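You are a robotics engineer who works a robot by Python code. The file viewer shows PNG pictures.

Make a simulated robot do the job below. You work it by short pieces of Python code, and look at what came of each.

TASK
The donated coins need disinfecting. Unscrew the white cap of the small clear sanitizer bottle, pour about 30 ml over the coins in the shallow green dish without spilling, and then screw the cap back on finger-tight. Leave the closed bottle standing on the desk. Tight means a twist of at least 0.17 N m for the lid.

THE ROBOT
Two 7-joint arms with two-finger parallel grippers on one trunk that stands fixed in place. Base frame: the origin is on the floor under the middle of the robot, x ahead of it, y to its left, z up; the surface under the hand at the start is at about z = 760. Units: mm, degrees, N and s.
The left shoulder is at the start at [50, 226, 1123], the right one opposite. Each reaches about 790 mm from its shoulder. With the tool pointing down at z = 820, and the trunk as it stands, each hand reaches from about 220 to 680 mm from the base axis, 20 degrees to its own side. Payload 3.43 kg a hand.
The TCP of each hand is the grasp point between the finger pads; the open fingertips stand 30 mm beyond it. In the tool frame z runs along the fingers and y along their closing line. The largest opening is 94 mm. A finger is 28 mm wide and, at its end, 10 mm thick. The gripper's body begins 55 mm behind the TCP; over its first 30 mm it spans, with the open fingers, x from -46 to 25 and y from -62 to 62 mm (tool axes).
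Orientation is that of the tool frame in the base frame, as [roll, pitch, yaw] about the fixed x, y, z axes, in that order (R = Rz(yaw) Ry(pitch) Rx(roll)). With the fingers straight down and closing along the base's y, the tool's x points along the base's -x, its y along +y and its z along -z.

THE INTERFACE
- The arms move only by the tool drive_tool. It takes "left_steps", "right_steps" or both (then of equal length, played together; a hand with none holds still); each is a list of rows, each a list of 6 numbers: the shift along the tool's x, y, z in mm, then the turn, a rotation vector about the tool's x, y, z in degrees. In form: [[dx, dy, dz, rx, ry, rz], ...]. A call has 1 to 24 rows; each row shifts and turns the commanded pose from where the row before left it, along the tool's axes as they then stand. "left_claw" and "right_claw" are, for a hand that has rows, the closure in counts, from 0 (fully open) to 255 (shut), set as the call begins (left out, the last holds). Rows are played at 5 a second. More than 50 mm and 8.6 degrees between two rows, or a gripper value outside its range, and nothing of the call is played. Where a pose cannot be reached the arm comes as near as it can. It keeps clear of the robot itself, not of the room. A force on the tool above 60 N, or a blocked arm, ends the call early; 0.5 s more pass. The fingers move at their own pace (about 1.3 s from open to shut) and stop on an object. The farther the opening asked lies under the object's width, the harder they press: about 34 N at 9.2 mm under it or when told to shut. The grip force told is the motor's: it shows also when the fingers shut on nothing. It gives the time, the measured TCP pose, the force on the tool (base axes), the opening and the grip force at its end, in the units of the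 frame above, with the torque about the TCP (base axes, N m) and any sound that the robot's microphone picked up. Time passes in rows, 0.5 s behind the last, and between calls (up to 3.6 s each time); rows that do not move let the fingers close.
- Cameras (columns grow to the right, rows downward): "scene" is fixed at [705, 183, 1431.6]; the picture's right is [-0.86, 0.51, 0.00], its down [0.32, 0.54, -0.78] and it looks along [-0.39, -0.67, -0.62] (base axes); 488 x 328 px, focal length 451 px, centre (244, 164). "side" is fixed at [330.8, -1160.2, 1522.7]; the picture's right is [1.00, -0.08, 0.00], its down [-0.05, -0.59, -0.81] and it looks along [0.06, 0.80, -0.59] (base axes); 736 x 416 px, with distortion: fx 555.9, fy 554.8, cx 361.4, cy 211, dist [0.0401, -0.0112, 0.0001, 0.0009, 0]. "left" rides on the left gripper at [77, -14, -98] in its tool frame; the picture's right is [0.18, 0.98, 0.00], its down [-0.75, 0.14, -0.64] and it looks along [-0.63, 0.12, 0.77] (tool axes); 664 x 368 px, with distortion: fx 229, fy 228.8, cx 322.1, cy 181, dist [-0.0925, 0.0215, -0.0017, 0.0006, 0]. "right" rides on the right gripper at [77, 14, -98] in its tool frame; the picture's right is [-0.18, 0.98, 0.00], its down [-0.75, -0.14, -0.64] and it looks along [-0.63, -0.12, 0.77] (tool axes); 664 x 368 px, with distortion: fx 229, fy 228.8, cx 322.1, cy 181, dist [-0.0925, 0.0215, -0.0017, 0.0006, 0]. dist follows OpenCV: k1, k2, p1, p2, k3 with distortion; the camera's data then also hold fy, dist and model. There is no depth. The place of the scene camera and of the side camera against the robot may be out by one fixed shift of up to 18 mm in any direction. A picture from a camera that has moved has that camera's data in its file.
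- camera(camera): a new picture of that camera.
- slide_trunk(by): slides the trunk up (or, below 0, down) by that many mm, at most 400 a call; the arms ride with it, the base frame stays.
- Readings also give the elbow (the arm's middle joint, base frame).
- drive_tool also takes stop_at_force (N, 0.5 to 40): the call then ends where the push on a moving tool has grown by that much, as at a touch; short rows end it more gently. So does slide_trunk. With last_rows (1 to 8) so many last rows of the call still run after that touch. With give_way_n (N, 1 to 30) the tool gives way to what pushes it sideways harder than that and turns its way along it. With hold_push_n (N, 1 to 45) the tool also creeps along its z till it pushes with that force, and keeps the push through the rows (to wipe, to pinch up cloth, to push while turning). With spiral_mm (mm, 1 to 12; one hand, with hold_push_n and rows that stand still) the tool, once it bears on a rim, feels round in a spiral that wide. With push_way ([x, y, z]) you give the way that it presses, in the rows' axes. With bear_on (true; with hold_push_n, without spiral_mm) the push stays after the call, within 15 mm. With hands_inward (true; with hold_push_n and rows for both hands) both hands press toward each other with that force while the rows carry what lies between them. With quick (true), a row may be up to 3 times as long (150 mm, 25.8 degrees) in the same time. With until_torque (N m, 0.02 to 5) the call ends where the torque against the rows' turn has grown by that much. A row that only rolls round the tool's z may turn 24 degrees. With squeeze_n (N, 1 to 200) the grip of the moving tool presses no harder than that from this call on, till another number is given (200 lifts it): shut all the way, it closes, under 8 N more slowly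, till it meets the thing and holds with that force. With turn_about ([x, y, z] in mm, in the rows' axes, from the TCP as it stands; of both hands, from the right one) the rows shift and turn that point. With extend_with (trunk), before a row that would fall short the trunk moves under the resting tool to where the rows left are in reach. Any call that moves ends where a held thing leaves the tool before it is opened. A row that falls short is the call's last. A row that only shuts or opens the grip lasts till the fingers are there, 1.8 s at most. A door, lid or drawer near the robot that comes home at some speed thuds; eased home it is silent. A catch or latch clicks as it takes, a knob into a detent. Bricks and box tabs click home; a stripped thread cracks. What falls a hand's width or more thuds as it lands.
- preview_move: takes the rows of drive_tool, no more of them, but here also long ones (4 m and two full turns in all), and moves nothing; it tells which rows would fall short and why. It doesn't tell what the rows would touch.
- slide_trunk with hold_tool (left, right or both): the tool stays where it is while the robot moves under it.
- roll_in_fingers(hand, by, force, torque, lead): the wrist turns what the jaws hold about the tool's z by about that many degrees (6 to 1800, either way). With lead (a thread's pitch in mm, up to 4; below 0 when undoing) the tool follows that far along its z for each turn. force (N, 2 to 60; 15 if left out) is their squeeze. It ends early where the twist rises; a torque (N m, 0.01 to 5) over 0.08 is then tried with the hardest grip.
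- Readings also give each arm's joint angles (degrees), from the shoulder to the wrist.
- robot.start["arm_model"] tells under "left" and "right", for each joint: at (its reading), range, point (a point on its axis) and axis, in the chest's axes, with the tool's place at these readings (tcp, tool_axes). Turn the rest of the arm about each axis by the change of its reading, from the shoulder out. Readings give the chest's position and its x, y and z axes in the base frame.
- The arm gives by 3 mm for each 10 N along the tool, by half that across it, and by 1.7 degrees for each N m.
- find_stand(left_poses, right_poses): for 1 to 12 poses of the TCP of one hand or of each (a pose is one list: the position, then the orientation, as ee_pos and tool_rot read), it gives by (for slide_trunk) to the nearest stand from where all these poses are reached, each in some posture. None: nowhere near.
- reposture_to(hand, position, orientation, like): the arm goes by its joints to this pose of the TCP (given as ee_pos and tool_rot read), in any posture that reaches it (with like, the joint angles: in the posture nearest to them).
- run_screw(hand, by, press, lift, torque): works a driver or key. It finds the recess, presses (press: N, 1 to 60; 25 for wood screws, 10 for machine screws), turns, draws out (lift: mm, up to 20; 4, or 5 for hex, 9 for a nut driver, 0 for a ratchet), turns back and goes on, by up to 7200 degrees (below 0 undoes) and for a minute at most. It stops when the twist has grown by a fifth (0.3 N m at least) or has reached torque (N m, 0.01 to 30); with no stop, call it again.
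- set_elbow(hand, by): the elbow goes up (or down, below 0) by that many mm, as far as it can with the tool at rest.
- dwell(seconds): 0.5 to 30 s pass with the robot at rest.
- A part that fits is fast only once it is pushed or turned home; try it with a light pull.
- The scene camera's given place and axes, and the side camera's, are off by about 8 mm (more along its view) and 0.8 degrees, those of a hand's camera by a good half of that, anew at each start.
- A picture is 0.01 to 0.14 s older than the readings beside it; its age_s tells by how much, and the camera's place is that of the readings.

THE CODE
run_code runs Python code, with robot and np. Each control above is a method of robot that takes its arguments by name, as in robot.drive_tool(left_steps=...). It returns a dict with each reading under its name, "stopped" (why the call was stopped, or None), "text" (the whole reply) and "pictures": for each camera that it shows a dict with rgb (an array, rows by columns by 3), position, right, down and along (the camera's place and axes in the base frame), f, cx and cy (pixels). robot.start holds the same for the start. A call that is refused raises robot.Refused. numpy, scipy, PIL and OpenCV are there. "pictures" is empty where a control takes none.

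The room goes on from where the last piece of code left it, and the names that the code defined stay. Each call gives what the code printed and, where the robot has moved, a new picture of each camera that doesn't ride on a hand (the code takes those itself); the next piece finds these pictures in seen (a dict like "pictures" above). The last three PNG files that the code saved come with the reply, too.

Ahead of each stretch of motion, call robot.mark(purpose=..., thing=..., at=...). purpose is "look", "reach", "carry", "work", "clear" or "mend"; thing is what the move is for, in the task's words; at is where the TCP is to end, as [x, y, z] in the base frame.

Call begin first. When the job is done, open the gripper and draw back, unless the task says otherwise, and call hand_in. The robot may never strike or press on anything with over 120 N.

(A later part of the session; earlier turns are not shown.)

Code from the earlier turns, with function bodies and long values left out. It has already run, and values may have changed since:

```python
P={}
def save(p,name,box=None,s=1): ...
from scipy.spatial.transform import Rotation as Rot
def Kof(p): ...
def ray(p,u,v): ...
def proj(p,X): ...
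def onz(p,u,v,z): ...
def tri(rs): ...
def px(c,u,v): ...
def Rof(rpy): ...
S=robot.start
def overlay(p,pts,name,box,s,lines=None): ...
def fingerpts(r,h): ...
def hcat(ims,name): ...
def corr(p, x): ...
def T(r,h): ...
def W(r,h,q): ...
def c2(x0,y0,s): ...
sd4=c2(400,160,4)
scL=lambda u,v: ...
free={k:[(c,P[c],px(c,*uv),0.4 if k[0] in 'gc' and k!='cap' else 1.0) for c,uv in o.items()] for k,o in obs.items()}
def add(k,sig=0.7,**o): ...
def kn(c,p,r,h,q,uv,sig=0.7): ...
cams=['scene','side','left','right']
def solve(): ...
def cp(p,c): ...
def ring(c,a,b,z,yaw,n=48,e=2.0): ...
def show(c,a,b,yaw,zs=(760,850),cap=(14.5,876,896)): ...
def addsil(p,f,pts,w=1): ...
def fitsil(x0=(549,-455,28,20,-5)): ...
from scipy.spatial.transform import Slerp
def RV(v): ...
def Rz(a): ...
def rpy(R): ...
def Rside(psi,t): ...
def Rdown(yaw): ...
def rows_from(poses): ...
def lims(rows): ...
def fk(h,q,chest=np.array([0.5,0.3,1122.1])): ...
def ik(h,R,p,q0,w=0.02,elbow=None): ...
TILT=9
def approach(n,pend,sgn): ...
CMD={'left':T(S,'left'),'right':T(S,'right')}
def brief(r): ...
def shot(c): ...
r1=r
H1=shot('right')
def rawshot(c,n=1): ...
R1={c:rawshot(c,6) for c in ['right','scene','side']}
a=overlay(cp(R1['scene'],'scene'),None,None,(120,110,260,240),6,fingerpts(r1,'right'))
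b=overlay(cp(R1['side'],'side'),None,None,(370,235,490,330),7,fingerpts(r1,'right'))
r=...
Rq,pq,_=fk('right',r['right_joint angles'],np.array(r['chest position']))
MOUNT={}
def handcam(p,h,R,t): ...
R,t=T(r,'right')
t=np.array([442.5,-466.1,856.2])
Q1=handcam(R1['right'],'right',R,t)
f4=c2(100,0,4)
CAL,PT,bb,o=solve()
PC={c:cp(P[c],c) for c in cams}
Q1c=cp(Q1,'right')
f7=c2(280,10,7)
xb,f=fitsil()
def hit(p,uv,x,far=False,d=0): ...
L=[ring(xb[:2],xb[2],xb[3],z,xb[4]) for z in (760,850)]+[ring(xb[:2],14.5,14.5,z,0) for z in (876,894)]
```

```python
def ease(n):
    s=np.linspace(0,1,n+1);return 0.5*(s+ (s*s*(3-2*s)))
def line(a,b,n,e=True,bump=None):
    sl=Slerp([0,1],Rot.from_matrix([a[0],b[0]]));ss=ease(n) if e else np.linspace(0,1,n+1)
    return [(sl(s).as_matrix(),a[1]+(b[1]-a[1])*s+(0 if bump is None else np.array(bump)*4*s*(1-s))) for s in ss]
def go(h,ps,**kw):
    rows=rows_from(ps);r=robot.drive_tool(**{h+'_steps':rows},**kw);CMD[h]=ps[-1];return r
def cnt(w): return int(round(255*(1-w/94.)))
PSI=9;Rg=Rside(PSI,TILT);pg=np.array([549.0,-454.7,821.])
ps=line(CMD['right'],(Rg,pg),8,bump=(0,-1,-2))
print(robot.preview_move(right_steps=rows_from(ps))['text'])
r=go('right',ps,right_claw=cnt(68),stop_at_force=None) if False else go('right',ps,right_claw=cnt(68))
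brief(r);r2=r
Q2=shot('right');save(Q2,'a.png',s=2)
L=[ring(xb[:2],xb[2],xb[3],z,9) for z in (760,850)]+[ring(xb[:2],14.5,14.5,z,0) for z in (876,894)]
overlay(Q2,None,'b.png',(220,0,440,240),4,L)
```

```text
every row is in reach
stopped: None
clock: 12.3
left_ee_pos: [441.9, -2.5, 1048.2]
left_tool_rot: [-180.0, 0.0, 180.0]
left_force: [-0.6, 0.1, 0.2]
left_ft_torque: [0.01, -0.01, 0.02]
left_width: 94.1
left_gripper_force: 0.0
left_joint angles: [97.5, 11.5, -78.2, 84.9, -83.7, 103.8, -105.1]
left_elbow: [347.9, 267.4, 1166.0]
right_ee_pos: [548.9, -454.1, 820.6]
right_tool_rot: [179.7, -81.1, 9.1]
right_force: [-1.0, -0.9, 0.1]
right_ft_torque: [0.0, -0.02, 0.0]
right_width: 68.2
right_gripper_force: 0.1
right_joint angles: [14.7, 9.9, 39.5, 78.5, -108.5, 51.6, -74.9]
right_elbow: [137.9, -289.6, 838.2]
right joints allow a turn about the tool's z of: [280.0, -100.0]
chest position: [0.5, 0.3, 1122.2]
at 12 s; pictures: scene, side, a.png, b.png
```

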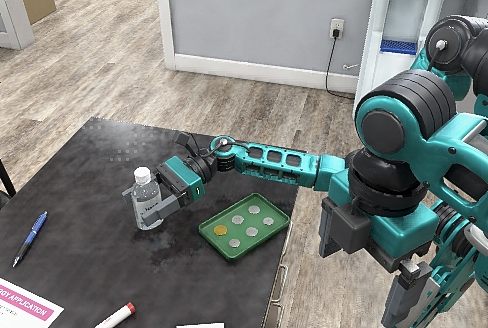

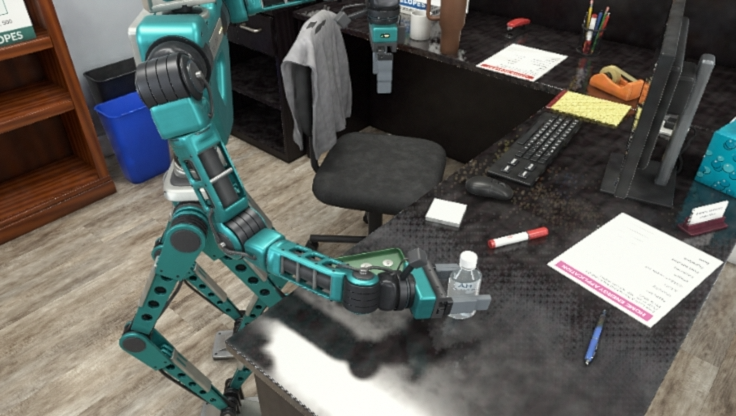

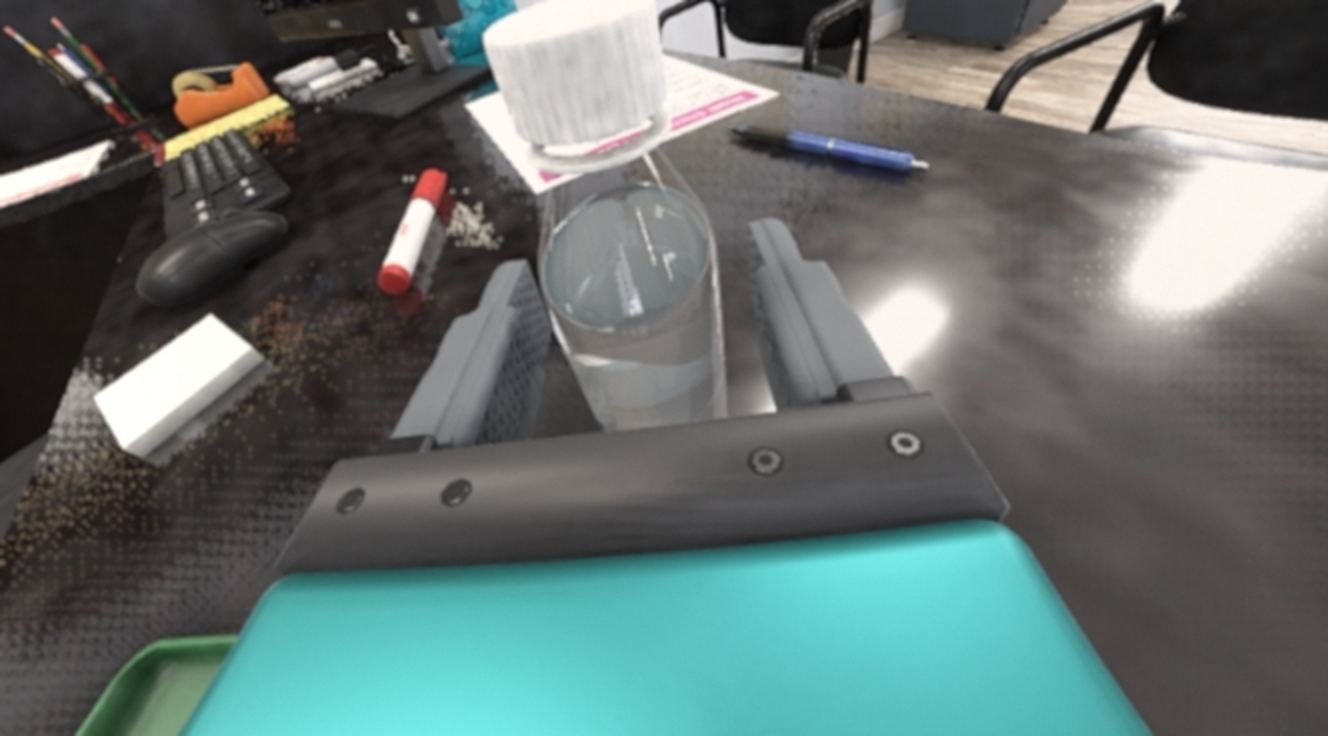

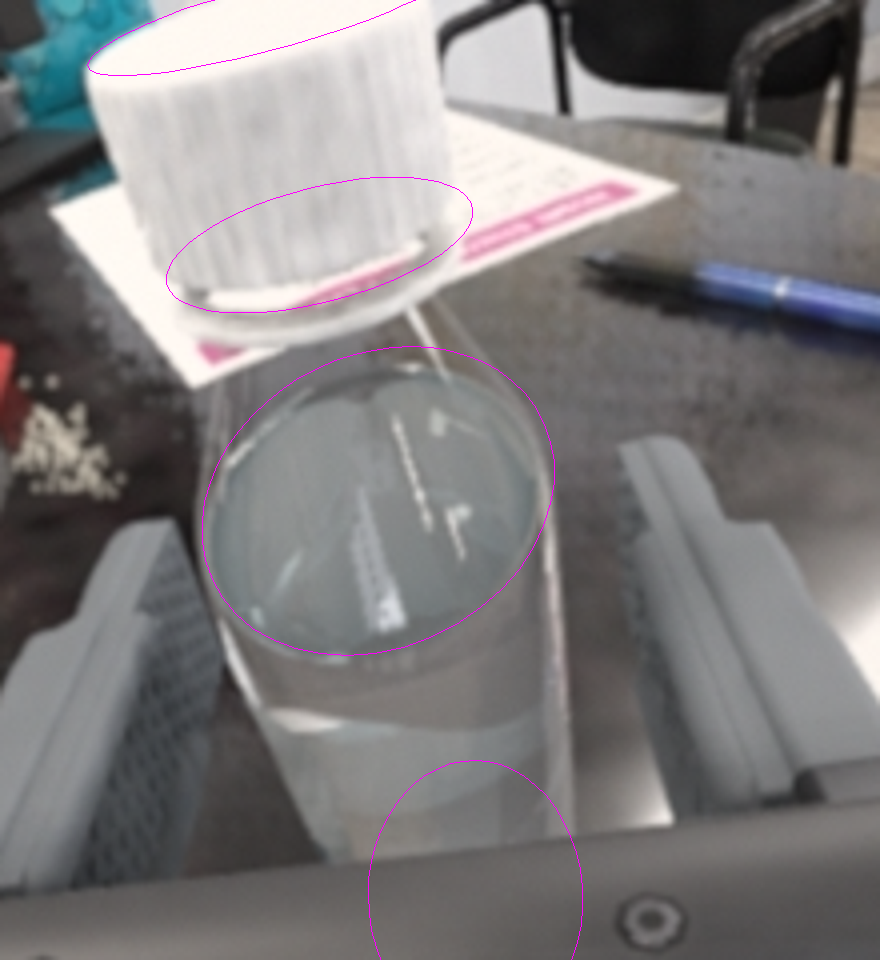

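```python
Q2raw=rawshot('right',8)
r=robot.drive_tool(right_steps=[[0]*6],right_claw=255);brief(r);r3_=r
Q3raw=rawshot('right',8)
save(Q2raw,'a.png',(220,0,400,220),5);save(Q3raw,'b.png',(220,0,400,220),5)
```

```text
stopped: None
clock: 13.6
left_ee_pos: [441.8, -2.6, 1048.2]
left_tool_rot: [-180.0, 0.0, 180.0]
left_force: [-0.1, -0.3, 0.0]
left_mean force: [0.13, -0.24, -0.32]
left_ft_torque: [0.03, 0.0, 0.03]
left_width: 94.1
left_gripper_force: 0.0
left_joint angles: [97.5, 11.5, -78.2, 84.9, -83.7, 103.8, -105.1]
left_elbow: [347.9, 267.4, 1166.0]
right_ee_pos: [549.9, -454.1, 819.6]
right_tool_rot: [-179.9, -81.1, 9.0]
right_force: [0.3, 0.6, 0.5]
right_mean force: [-0.06, 0.13, 0.13]
right_ft_torque: [0.04, 0.02, -0.03]
right_width: 44.7
right_gripper_force: 33.7
right_joint angles: [14.8, 10.2, 39.5, 78.1, -108.0, 51.9, -75.1]
right_elbow: [137.9, -291.5, 839.8]
right joints allow a turn about the tool's z of: [280.0, -100.0]
chest position: [0.5, 0.3, 1122.2]
at 14 s; pictures: scene, side, a.png, b.png
```

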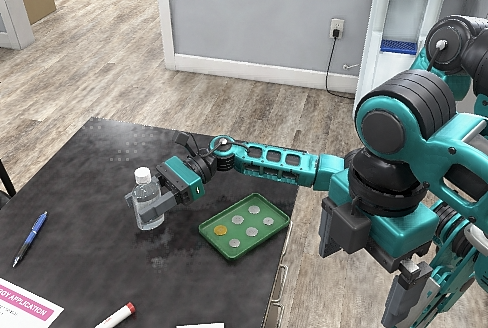

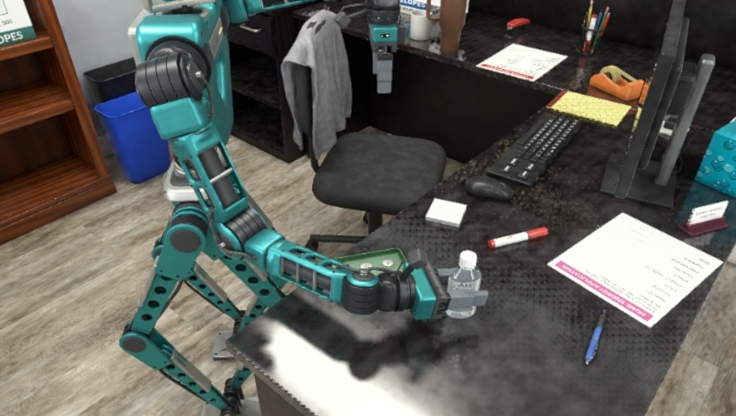

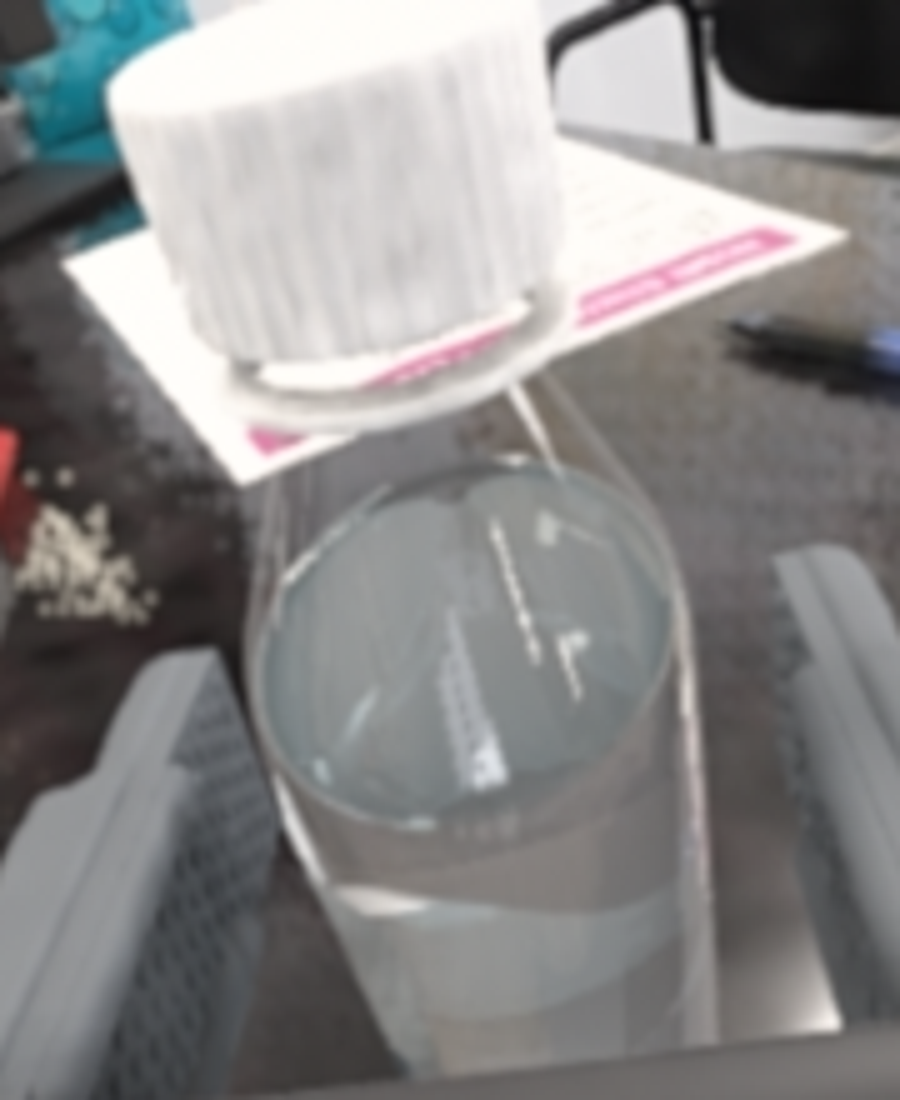

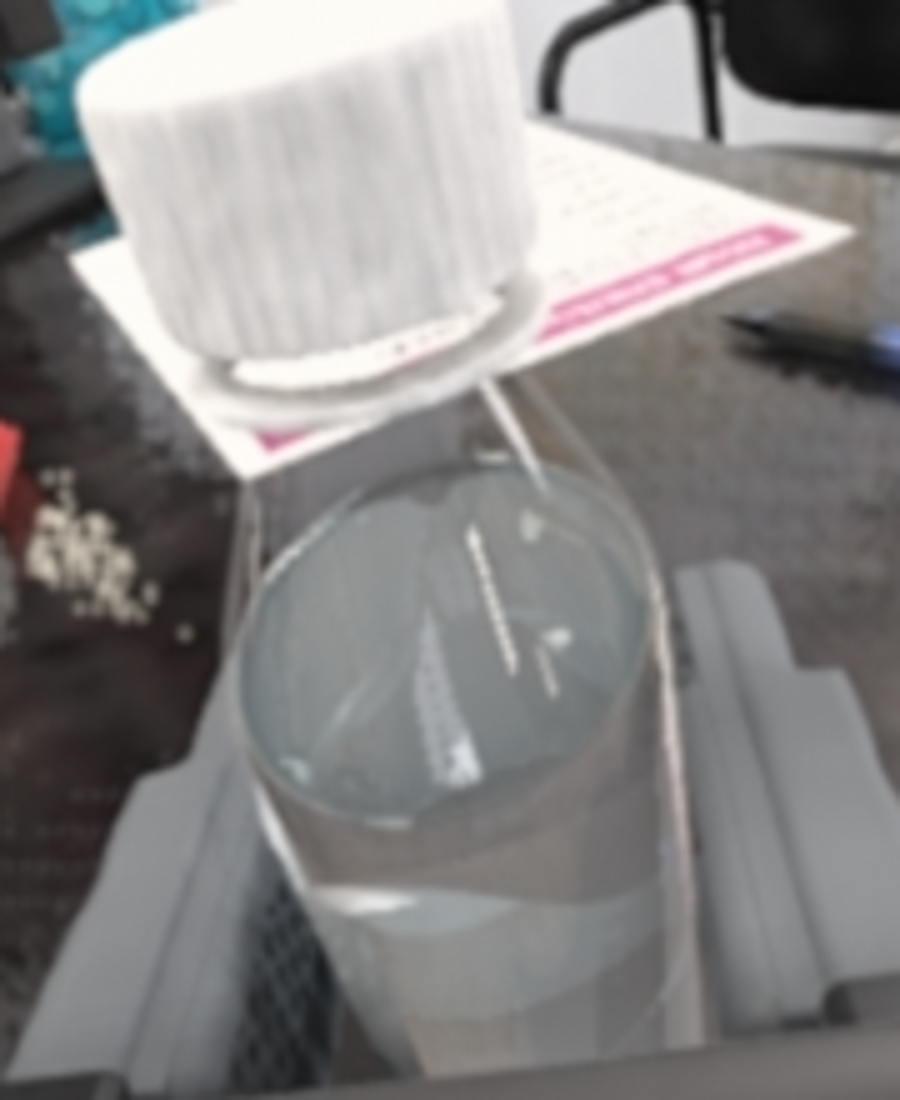

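```python
I3=np.eye(3);Z3=np.zeros(3)
def toolcam(p,h): return cp(handcam(p,h,I3,Z3),h)
def padlines(w):
    return [[(x,sy*w/2,z) for x,z in [(-14,30),(14,30),(14,-30),(-14,-30),(-14,30)]] for sy in(-1,1)]+[[(x,sy*w/2,0) for x in(-14,14)] for sy in(-1,1)]
a=overlay(toolcam(Q3raw,'right'),None,None,(220,90,420,230),5,padlines(44.7))
b=overlay(toolcam(Q2raw,'right'),None,None,(220,90,420,230),5,padlines(68.2))
hcat([a,b],'a.png')
s3={c:cp(rawshot(c,6),c) for c in('scene','side')}
a=overlay(s3['scene'],None,None,(115,155,195,236),10);b=overlay(s3['side'],None,None,(420,245,500,324),10)
hcat([a,b],'b.png')
r=robot.dwell(seconds=1);print(r['right_width'],r['right_gripper_force'],r['right_mean force'])
```

```text
44.7 34.0 [0.29, -0.18, -0.05]
at 15 s; pictures: scene, side, a.png, b.png
```

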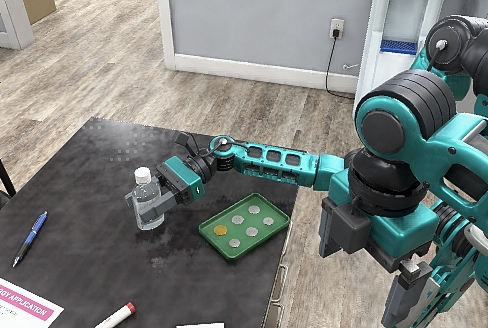

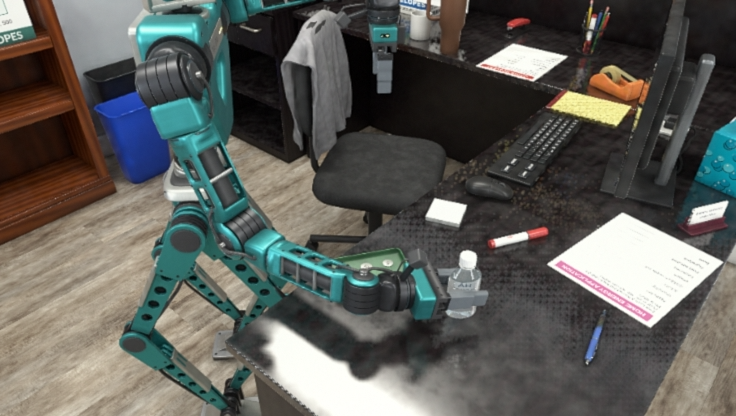

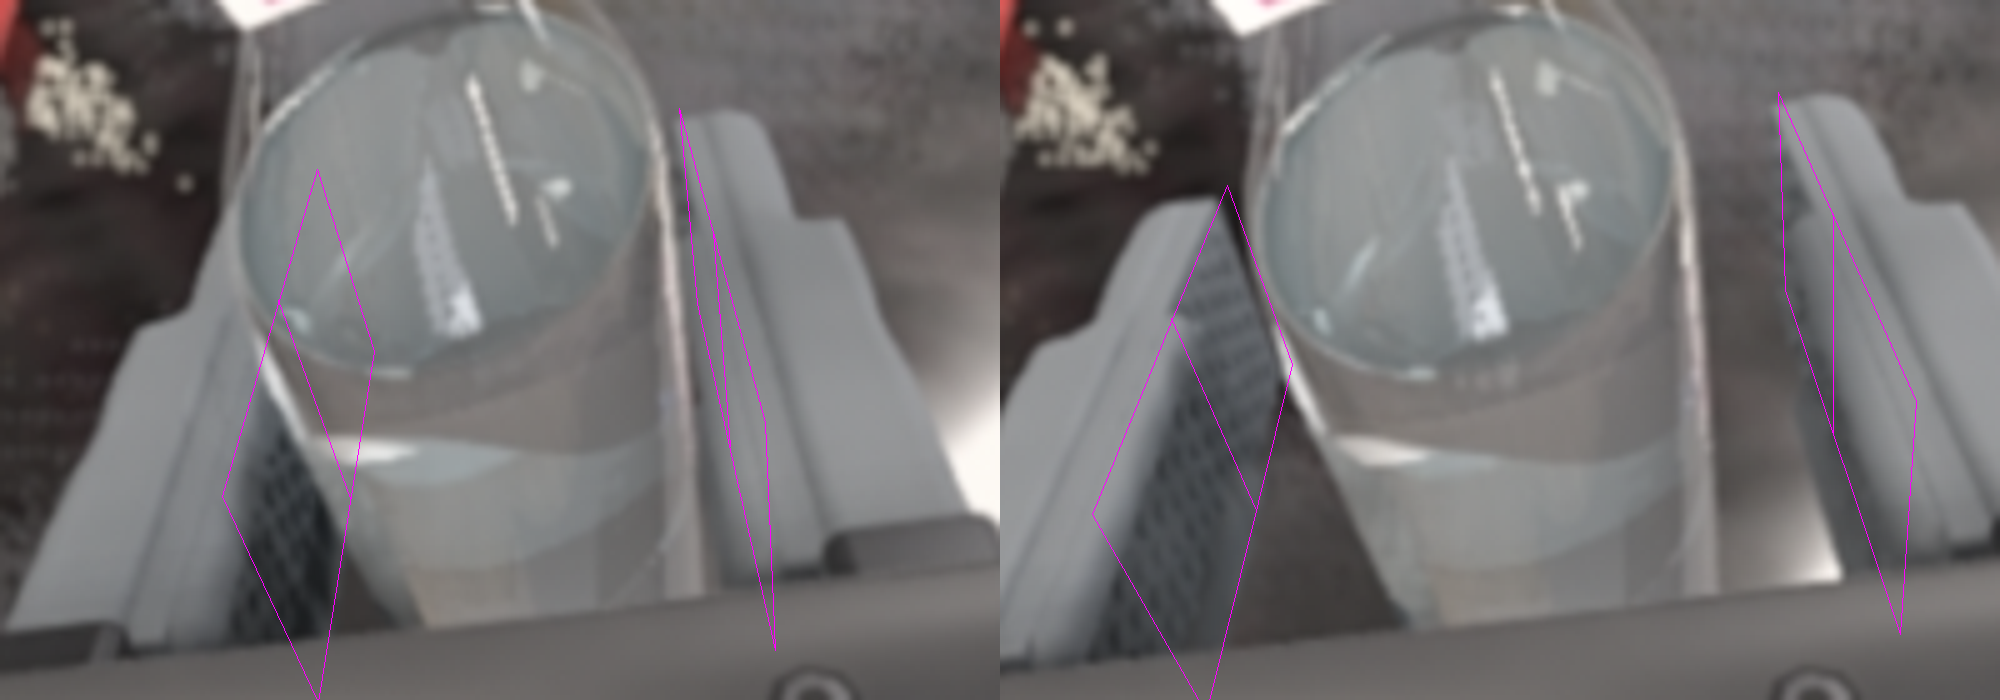

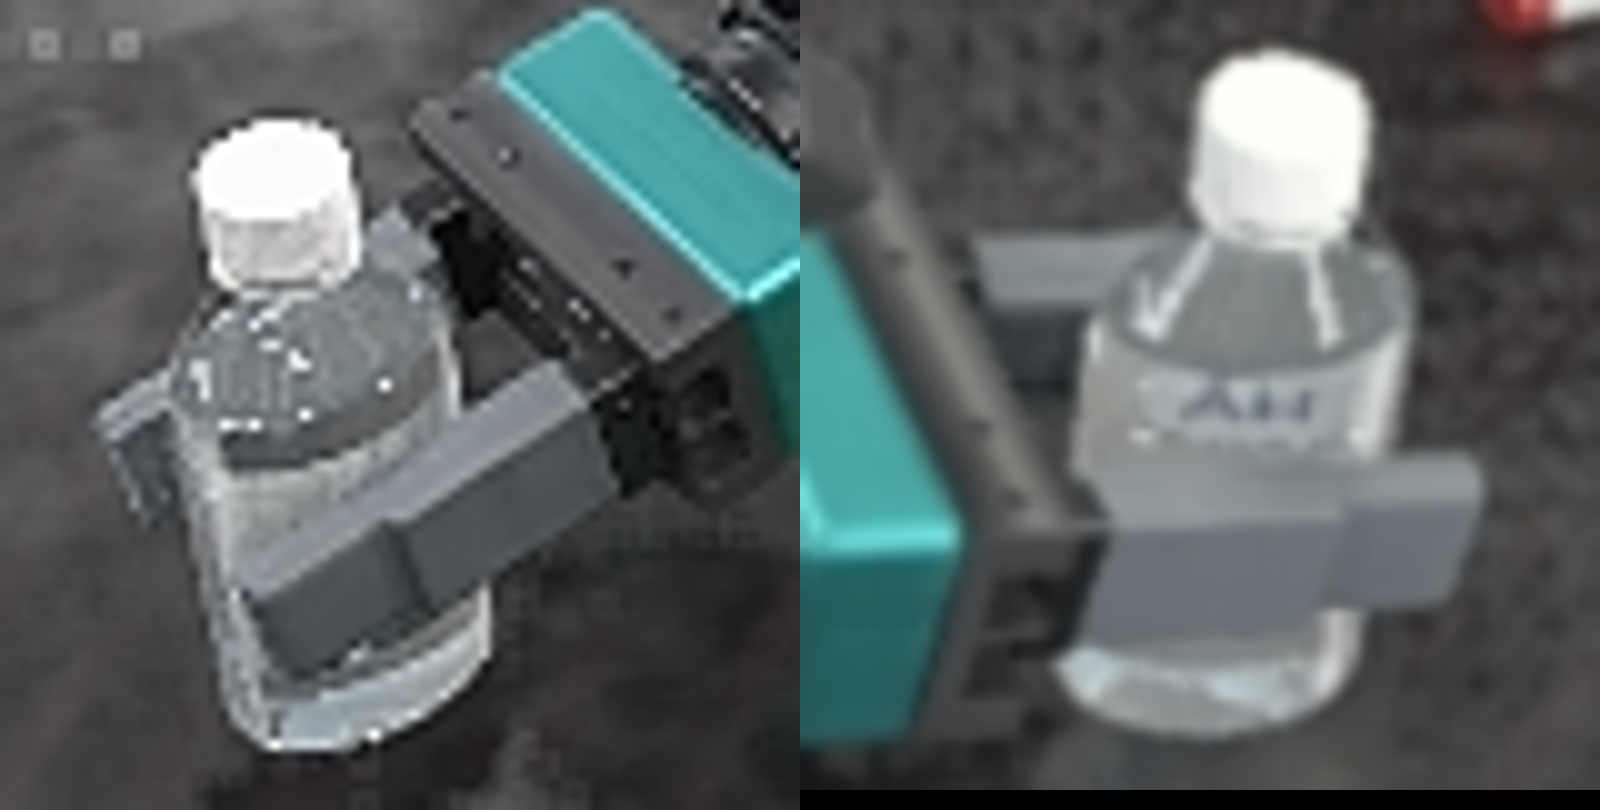

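```python
TC3=toolcam(Q3raw,'right')
# bottle frame in right tool frame: origin on axis at tool x=0; U up, F forward (major), Lf left
def bframe(x):
    Rb=RV([0,x[2],x[3]])@np.stack([Rg.T@Rz(PSI)@e for e in np.eye(3)],1)
    return Rb,np.array([0,x[0],x[1]])
def bring(x,a,b,h,yaw=0,n=72):
    Rb,ob=bframe(x);return ring((0,0),a,b,h,yaw,n)@Rb.T+ob
def d2curve(p,curve,pts):
    q=proj(p,curve);out=[]
    for u in np.array(pts,float):
        A=q[:-1];B=q[1:];t=np.clip(((u-A)*(B-A)).sum(1)/((B-A)**2).sum(1),0,1);D=u-(A+t[:,None]*(B-A));i=np.argmin((D**2).sum(1))
        e=(B-A)[i];out.append((e[0]*D[i,1]-e[1]*D[i,0])/np.linalg.norm(e))
    return out
g5=c2(220,0,5)
x=np.array([0,0.5,0,0])
L=[bring(x,29,20,29.5),bring(x,14.5,14.5,73),bring(x,14.5,14.5,57)]
overlay(TC3,None,'a.png',(220,0,400,220),5,L)
PS=50;Rs=Rside(PS,TILT);pst=np.array([420,-190,870.])
lift=(Rg,pg+np.array([0,0,30]))
def spline(keys,n,e=True):
    # smooth path through position keys (bezier), slerp orientation first->last
    from scipy.special import comb
    Pk=np.array([k for k in keys[1]]);m=len(Pk)-1;sl=Slerp([0,1],Rot.from_matrix(keys[0]))
    out=[]
    for s in (ease(n) if e else np.linspace(0,1,n+1)):
        w=np.array([comb(m,i)*s**i*(1-s)**(m-i) for i in range(m+1)]);out.append((sl(s*s*(3-2*s)).as_matrix(),w@Pk))
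    return out
psR=spline(([Rg,Rs],[pg,pg+[0,0,70],pg+[-40,70,70],pst]),18)
print(lims(rows_from(psR)),robot.preview_move(right_steps=rows_from(psR))['text'])
q=np.array(r3_['right_joint angles'])
for i,(R,p) in enumerate(psR):
    q,e=ik('right',R,p,q)
    if i%3==0: print(i,p.round(0),q.round(0),round(e,1),fk('right',q)[2][3].round(0))
for az in(140,150):
    psL=line(CMD['left'],(Rdown(az),np.array([420,-190,1001.])),18)
    print(robot.preview_move(left_steps=rows_from(psL))['text'])
    q=np.array(S['left_joint angles'])
    for R,p in psL: q,e=ik('left',R,p,q)
    print(az,q.round(0),e,fk('left',q)[2][3].round(0))
```

```text
(18, np.float64(28.7), np.float64(4.23)) every row is in reach
0 [ 549. -455.  821.] [  15.   10.   40.   78. -108.   52.  -75.] 0.0 [ 140. -292.  839.]
3 [ 547. -452.  843.] [  14.   11.   39.   82. -110.   54.  -70.] 0.0 [ 139. -297.  840.]
6 [ 538. -435.  866.] [  14.   14.   38.   85. -107.   61.  -68.] 0.0 [ 135. -308.  842.]
9 [ 518. -395.  880.] [  12.   15.   36.   89. -101.   70.  -68.] 0.0 [ 126. -315.  841.]
12 [ 486. -332.  882.] [  8.  13.  33.  96. -97.  77. -68.] 0.0 [ 106. -304.  833.]
15 [ 450. -255.  877.] [  1.   7.  28. 107. -98.  79. -67.] 0.0 [  72. -271.  822.]
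18 [ 420. -190.  870.] [  -6.   -0.   22.  116. -103.   76.  -67.] 0.0 [  36. -231.  818.]
every row is in reach
140 [ 100.  -23.  -90.   50.  -80.   93. -146.] 1.9487921954646337 [ 318.   89. 1172.]
every row is in reach
150 [ 100.  -23.  -90.   50.  -80.   93. -136.] 1.9487727933193164 [ 318.   89. 1172.]
at 15 s; pictures: scene, side, a.png
```

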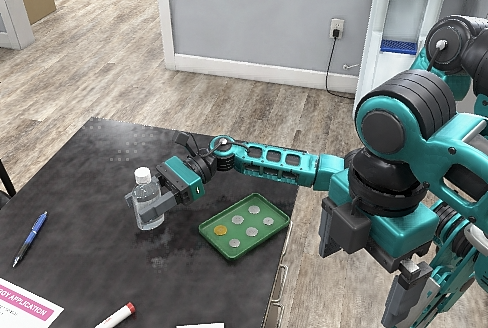

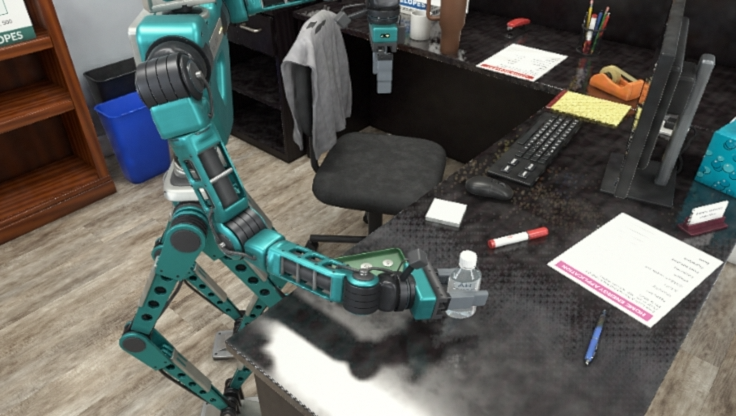

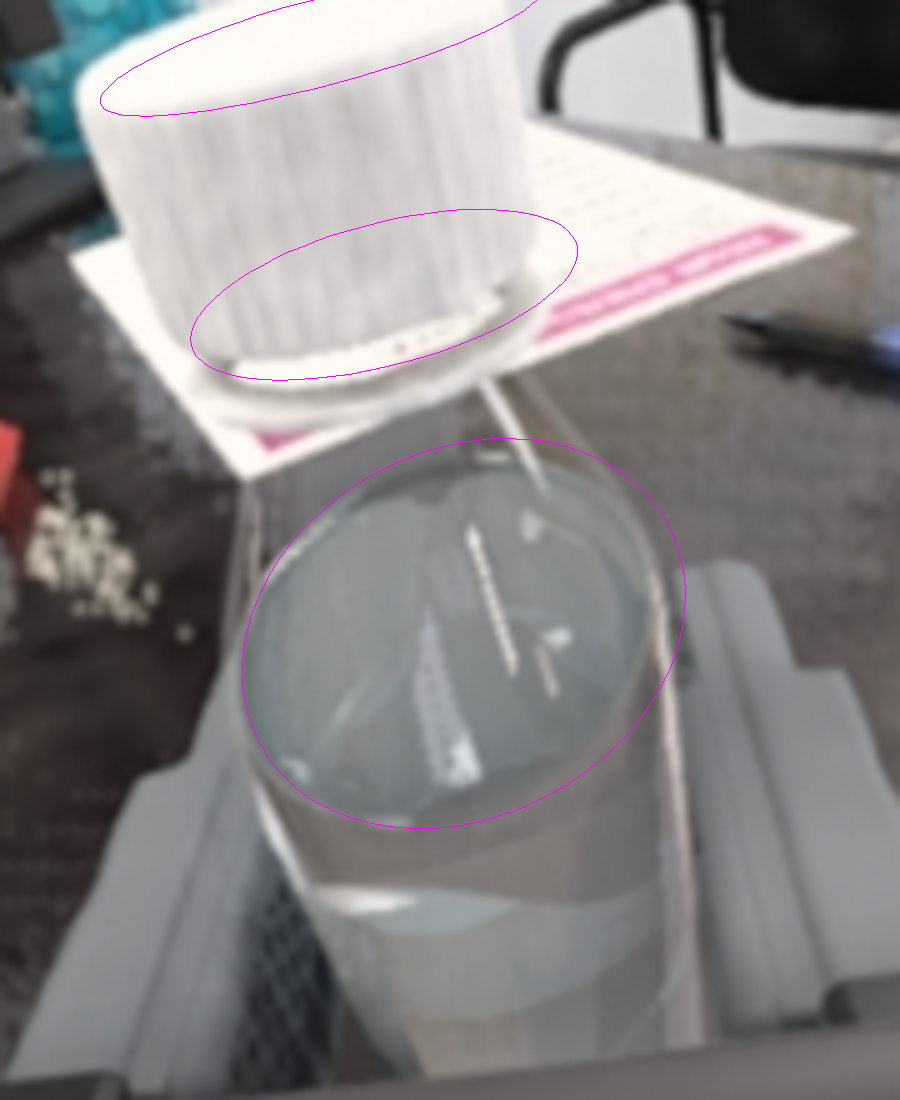

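```python
for xy in[(420,-140),(440,-140),(460,-150),(450,-130),(430,-120)]:
    q=np.array(S['left_joint angles'])
    for R,p in line(CMD['left'],(Rdown(135),np.array([*xy,1001.])),10): q,e=ik('left',R,p,q)
    q2,e2=ik('left',Rdown(135),np.array([*xy,956.]),q)
    qr=np.array(r3_['right_joint angles'])
    for R,p in line((Rg,pg),(Rside(50,TILT),np.array([*xy,870.])),10): qr,er=ik('right',R,p,qr)
    print(xy,q.round(0),round(e,1),q2.round(0),'| R',qr.round(0),round(er,1),fk('right',qr)[2][3].round(0))
```

```text
(420, -140) [  95.  -12.  -82.   65.  -89.   98. -147.] 0.0 [  90.  -12.  -85.   67.  -92.   94. -146.] | R [  -8.   -5.   15.  119. -110.   72.  -66.] 0.0 [  28. -203.  819.]
(440, -140) [  95.  -14.  -82.   59.  -89.   98. -151.] 0.0 [  90.  -13.  -86.   61.  -92.   94. -151.] | R [  -4.   -5.   15.  115. -111.   71.  -65.] 0.0 [  47. -206.  818.]
(460, -150) [  96.  -18.  -83.   49.  -90.   98. -157.] 0.0 [  91.  -17.  -86.   51.  -92.   94. -156.] | R [  -0.   -3.   15.  111. -110.   71.  -65.] 0.0 [  67. -215.  818.]
(450, -130) [  95.  -13.  -82.   59.  -89.   98. -153.] 0.0 [  90.  -12.  -85.   61.  -92.   94. -152.] | R [  -3.   -5.   13.  114. -113.   70.  -65.] 0.0 [  55. -202.  819.]
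(430, -120) [  94.   -9.  -82.   68.  -89.   98. -148.] 0.0 [  90.   -8.  -85.   69.  -92.   94. -147.] | R [  -7.   -7.   12.  118. -114.   70.  -65.] 0.0 [  35. -192.  820.]
at 15 s; pictures: none, as the robot has not moved
```

```python
PS=40;Rs=Rside(PS,TILT);pst=np.array([450,-145,870.]);AZ=130
psR=spline(([Rg,Rs],[pg,pg+[0,0,75],pg+[-30,80,70],pst]),18)
leftv=Rz(PS)@np.array([0,1.,0])
hover=np.array([450,-145,995.])+1.0*leftv
psL=line(CMD['left'],(Rdown(AZ),hover),18,bump=(0,0,8))
def go2(psL,psR,**kw):
    r=robot.drive_tool(left_steps=rows_from(psL),right_steps=rows_from(psR),**kw);CMD['left']=psL[-1];CMD['right']=psR[-1];return r
print(robot.preview_move(left_steps=rows_from(psL),right_steps=rows_from(psR))['text'])
robot.mark(purpose='carry',thing='sanitizer bottle, to where the left hand meets its cap',at=[float(v) for v in pst])
r=go2(psL,psR,left_claw=cnt(52));brief(r);r4=r
L4=rawshot('left',6);R4=rawshot('right',6)
save(L4,'a.png',s=2);save(R4,'b.png',s=2)
```

```text
every row is in reach
stopped: None
clock: 18.7
left_ee_pos: [449.9, -144.5, 994.5]
left_tool_rot: [179.8, -0.1, 130.3]
left_force: [0.5, -0.9, 1.0]
left_ft_torque: [0.04, -0.01, -0.05]
left_width: 51.7
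left_gripper_force: 0.1
left_joint angles: [95.7, -15.5, -84.9, 55.1, -87.6, 96.3, -158.8]
left_elbow: [339.9, 121.8, 1152.8]
right_ee_pos: [449.1, -146.9, 870.1]
right_tool_rot: [178.6, -80.8, 41.6]
right_force: [0.9, -0.2, -2.9]
right_ft_torque: [0.03, -0.01, 0.02]
right_width: 44.7
right_gripper_force: 34.0
right_joint angles: [-7.9, -3.4, 10.4, 118.3, -116.9, 58.6, -60.0]
right_elbow: [28.6, -210.8, 817.5]
left joints allow a turn about the tool's z of: [10.0, -330.0]
right joints allow a turn about the tool's z of: [0.0, -200.0]
chest position: [0.7, 0.2, 1121.9]
at 19 s; pictures: scene, side, a.png, b.png
```

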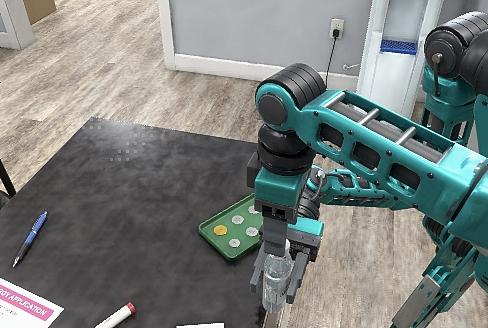

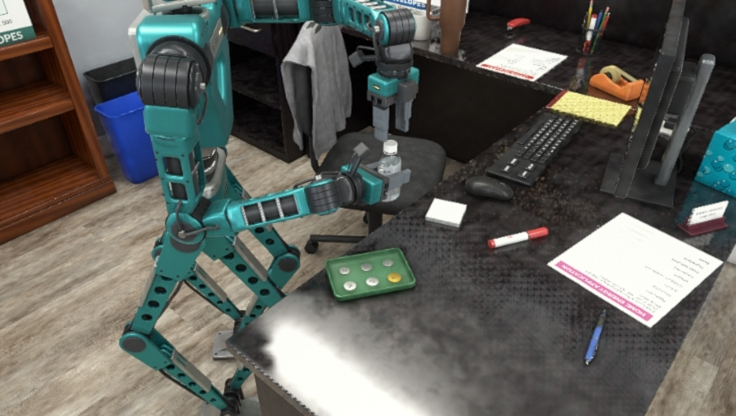

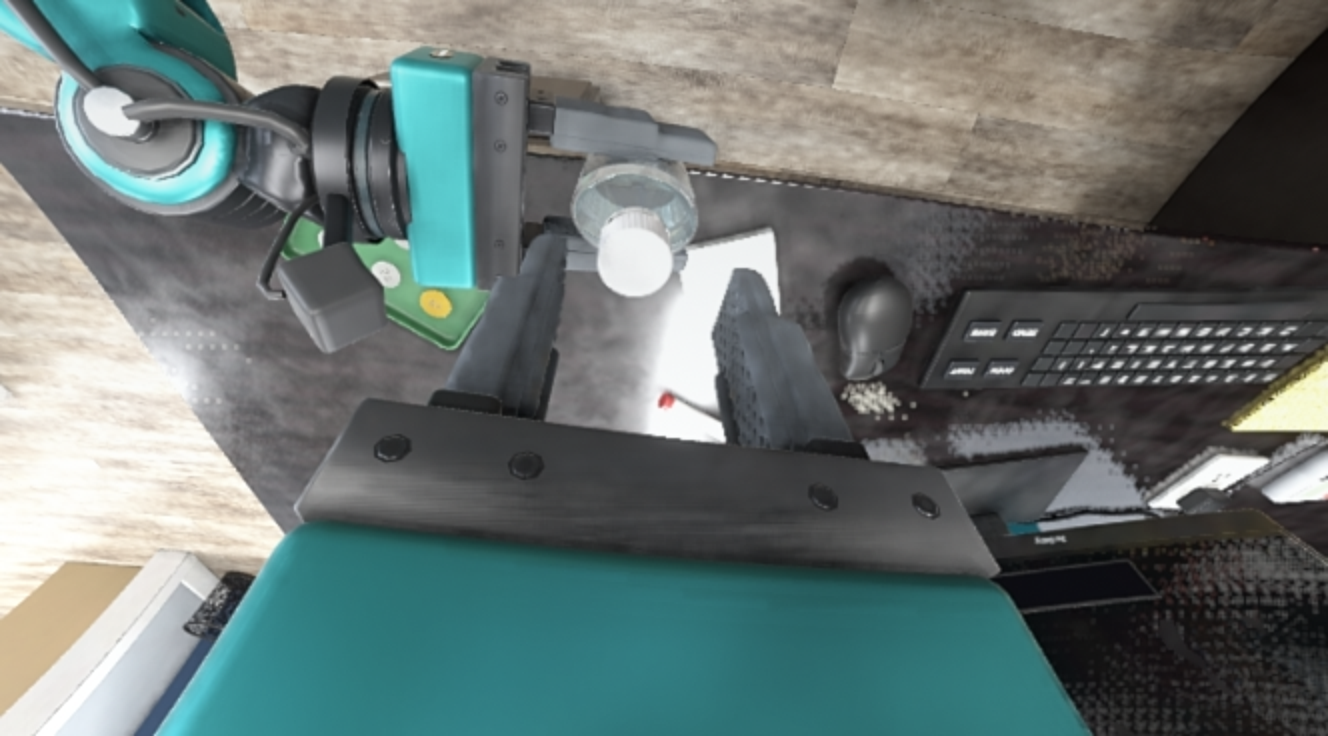

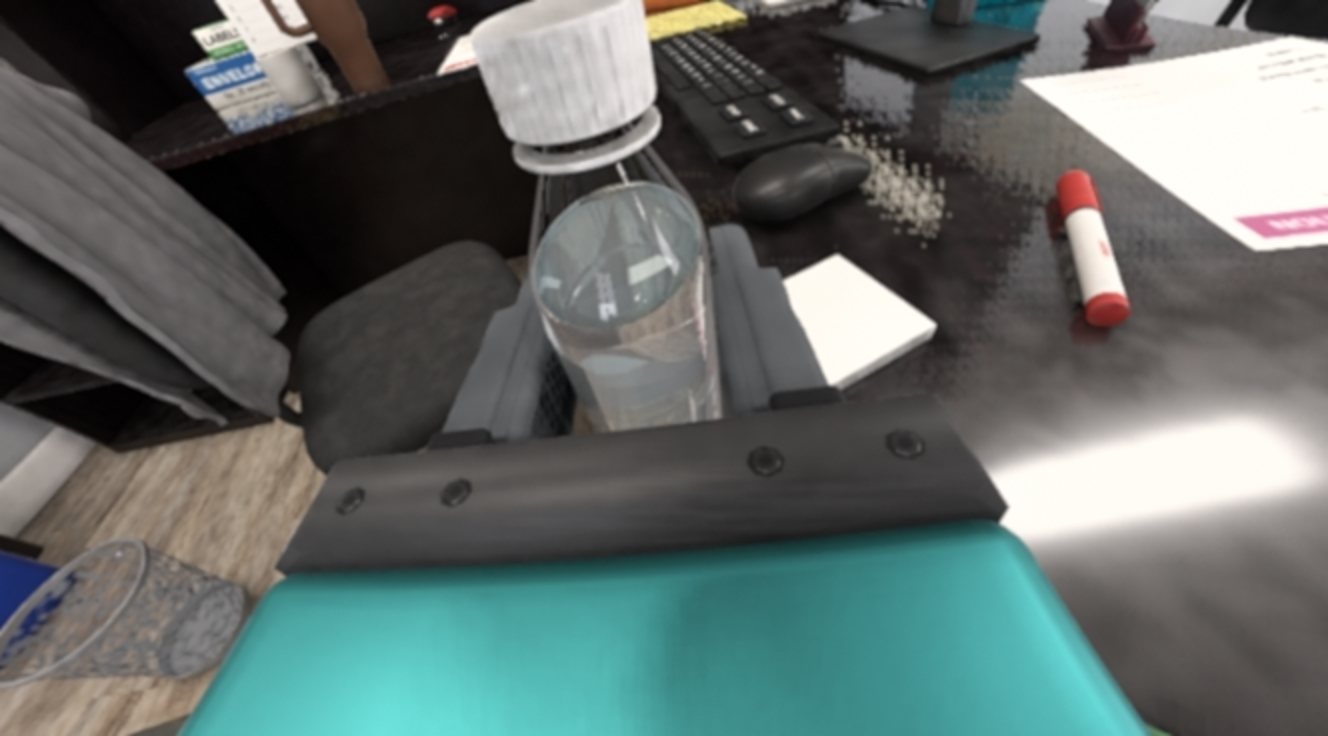

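```python
def pose_est(r,h):
    Rq,pq,_=fk(h,r[h+'_joint angles'],np.array(r['chest position']))
    R,t=T(r,h)
    return R,t,Rq,pq
for h in('left','right'):
    R,t,Rq,pq=pose_est(r4,h);print(h,t,pq,CMD[h][1],np.degrees(Rot.from_matrix(R@CMD[h][0].T).as_rotvec()),np.degrees(Rot.from_matrix(Rq@CMD[h][0].T).as_rotvec()))
LC=cp(handcam(L4,'left',*CMD['left']),'left');RC=cp(handcam(R4,'right',*CMD['right']),'right')
Rr,tr=CMD['right']
bp=[(bb[4],-bb[0],bb[2]),(bb[4],-bb[1],bb[2]),(bb[4],bb[1],bb[2]),(bb[4],bb[0],bb[2]),(25,-bb[3],-55),(25,bb[3],-55),(14,-22.35,30),(-14,-22.35,30),(14,22.35,30)]
L=[ring(hover[:2],14.5,14.5,z,0) for z in(943,928)]
overlay(LC,[tr+Rr@np.array(q) for q in bp],'a.png',(230,15,390,175),7,L)
save(R4,'b.png',(220,0,400,220),5)
S4={c:cp(rawshot(c,6),c) for c in('scene','side')}
FL=fingerpts(r4,'left')[:2]+fingerpts(r4,'right')[:2]
a=overlay(S4['scene'],None,None,(240,215,320,325),8,L+FL);b=overlay(S4['side'],None,None,(355,105,425,210),8,L+FL)
hcat([a,b],'c.png')
```

```text
left [ 449.9 -144.5  994.5] [ 450.62 -143.53  994.2 ] [ 449.36 -144.23  995.  ] [ 0.21 -0.09  0.3 ] [ 0.25 -0.    0.23]
right [ 449.1 -146.9  870.1] [ 449.41 -145.43  869.37] [ 450. -145.  870.] [-0.3   0.01  0.22] [-0.31  0.05  0.25]
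at 19 s; pictures: a.png, b.png, c.png
```

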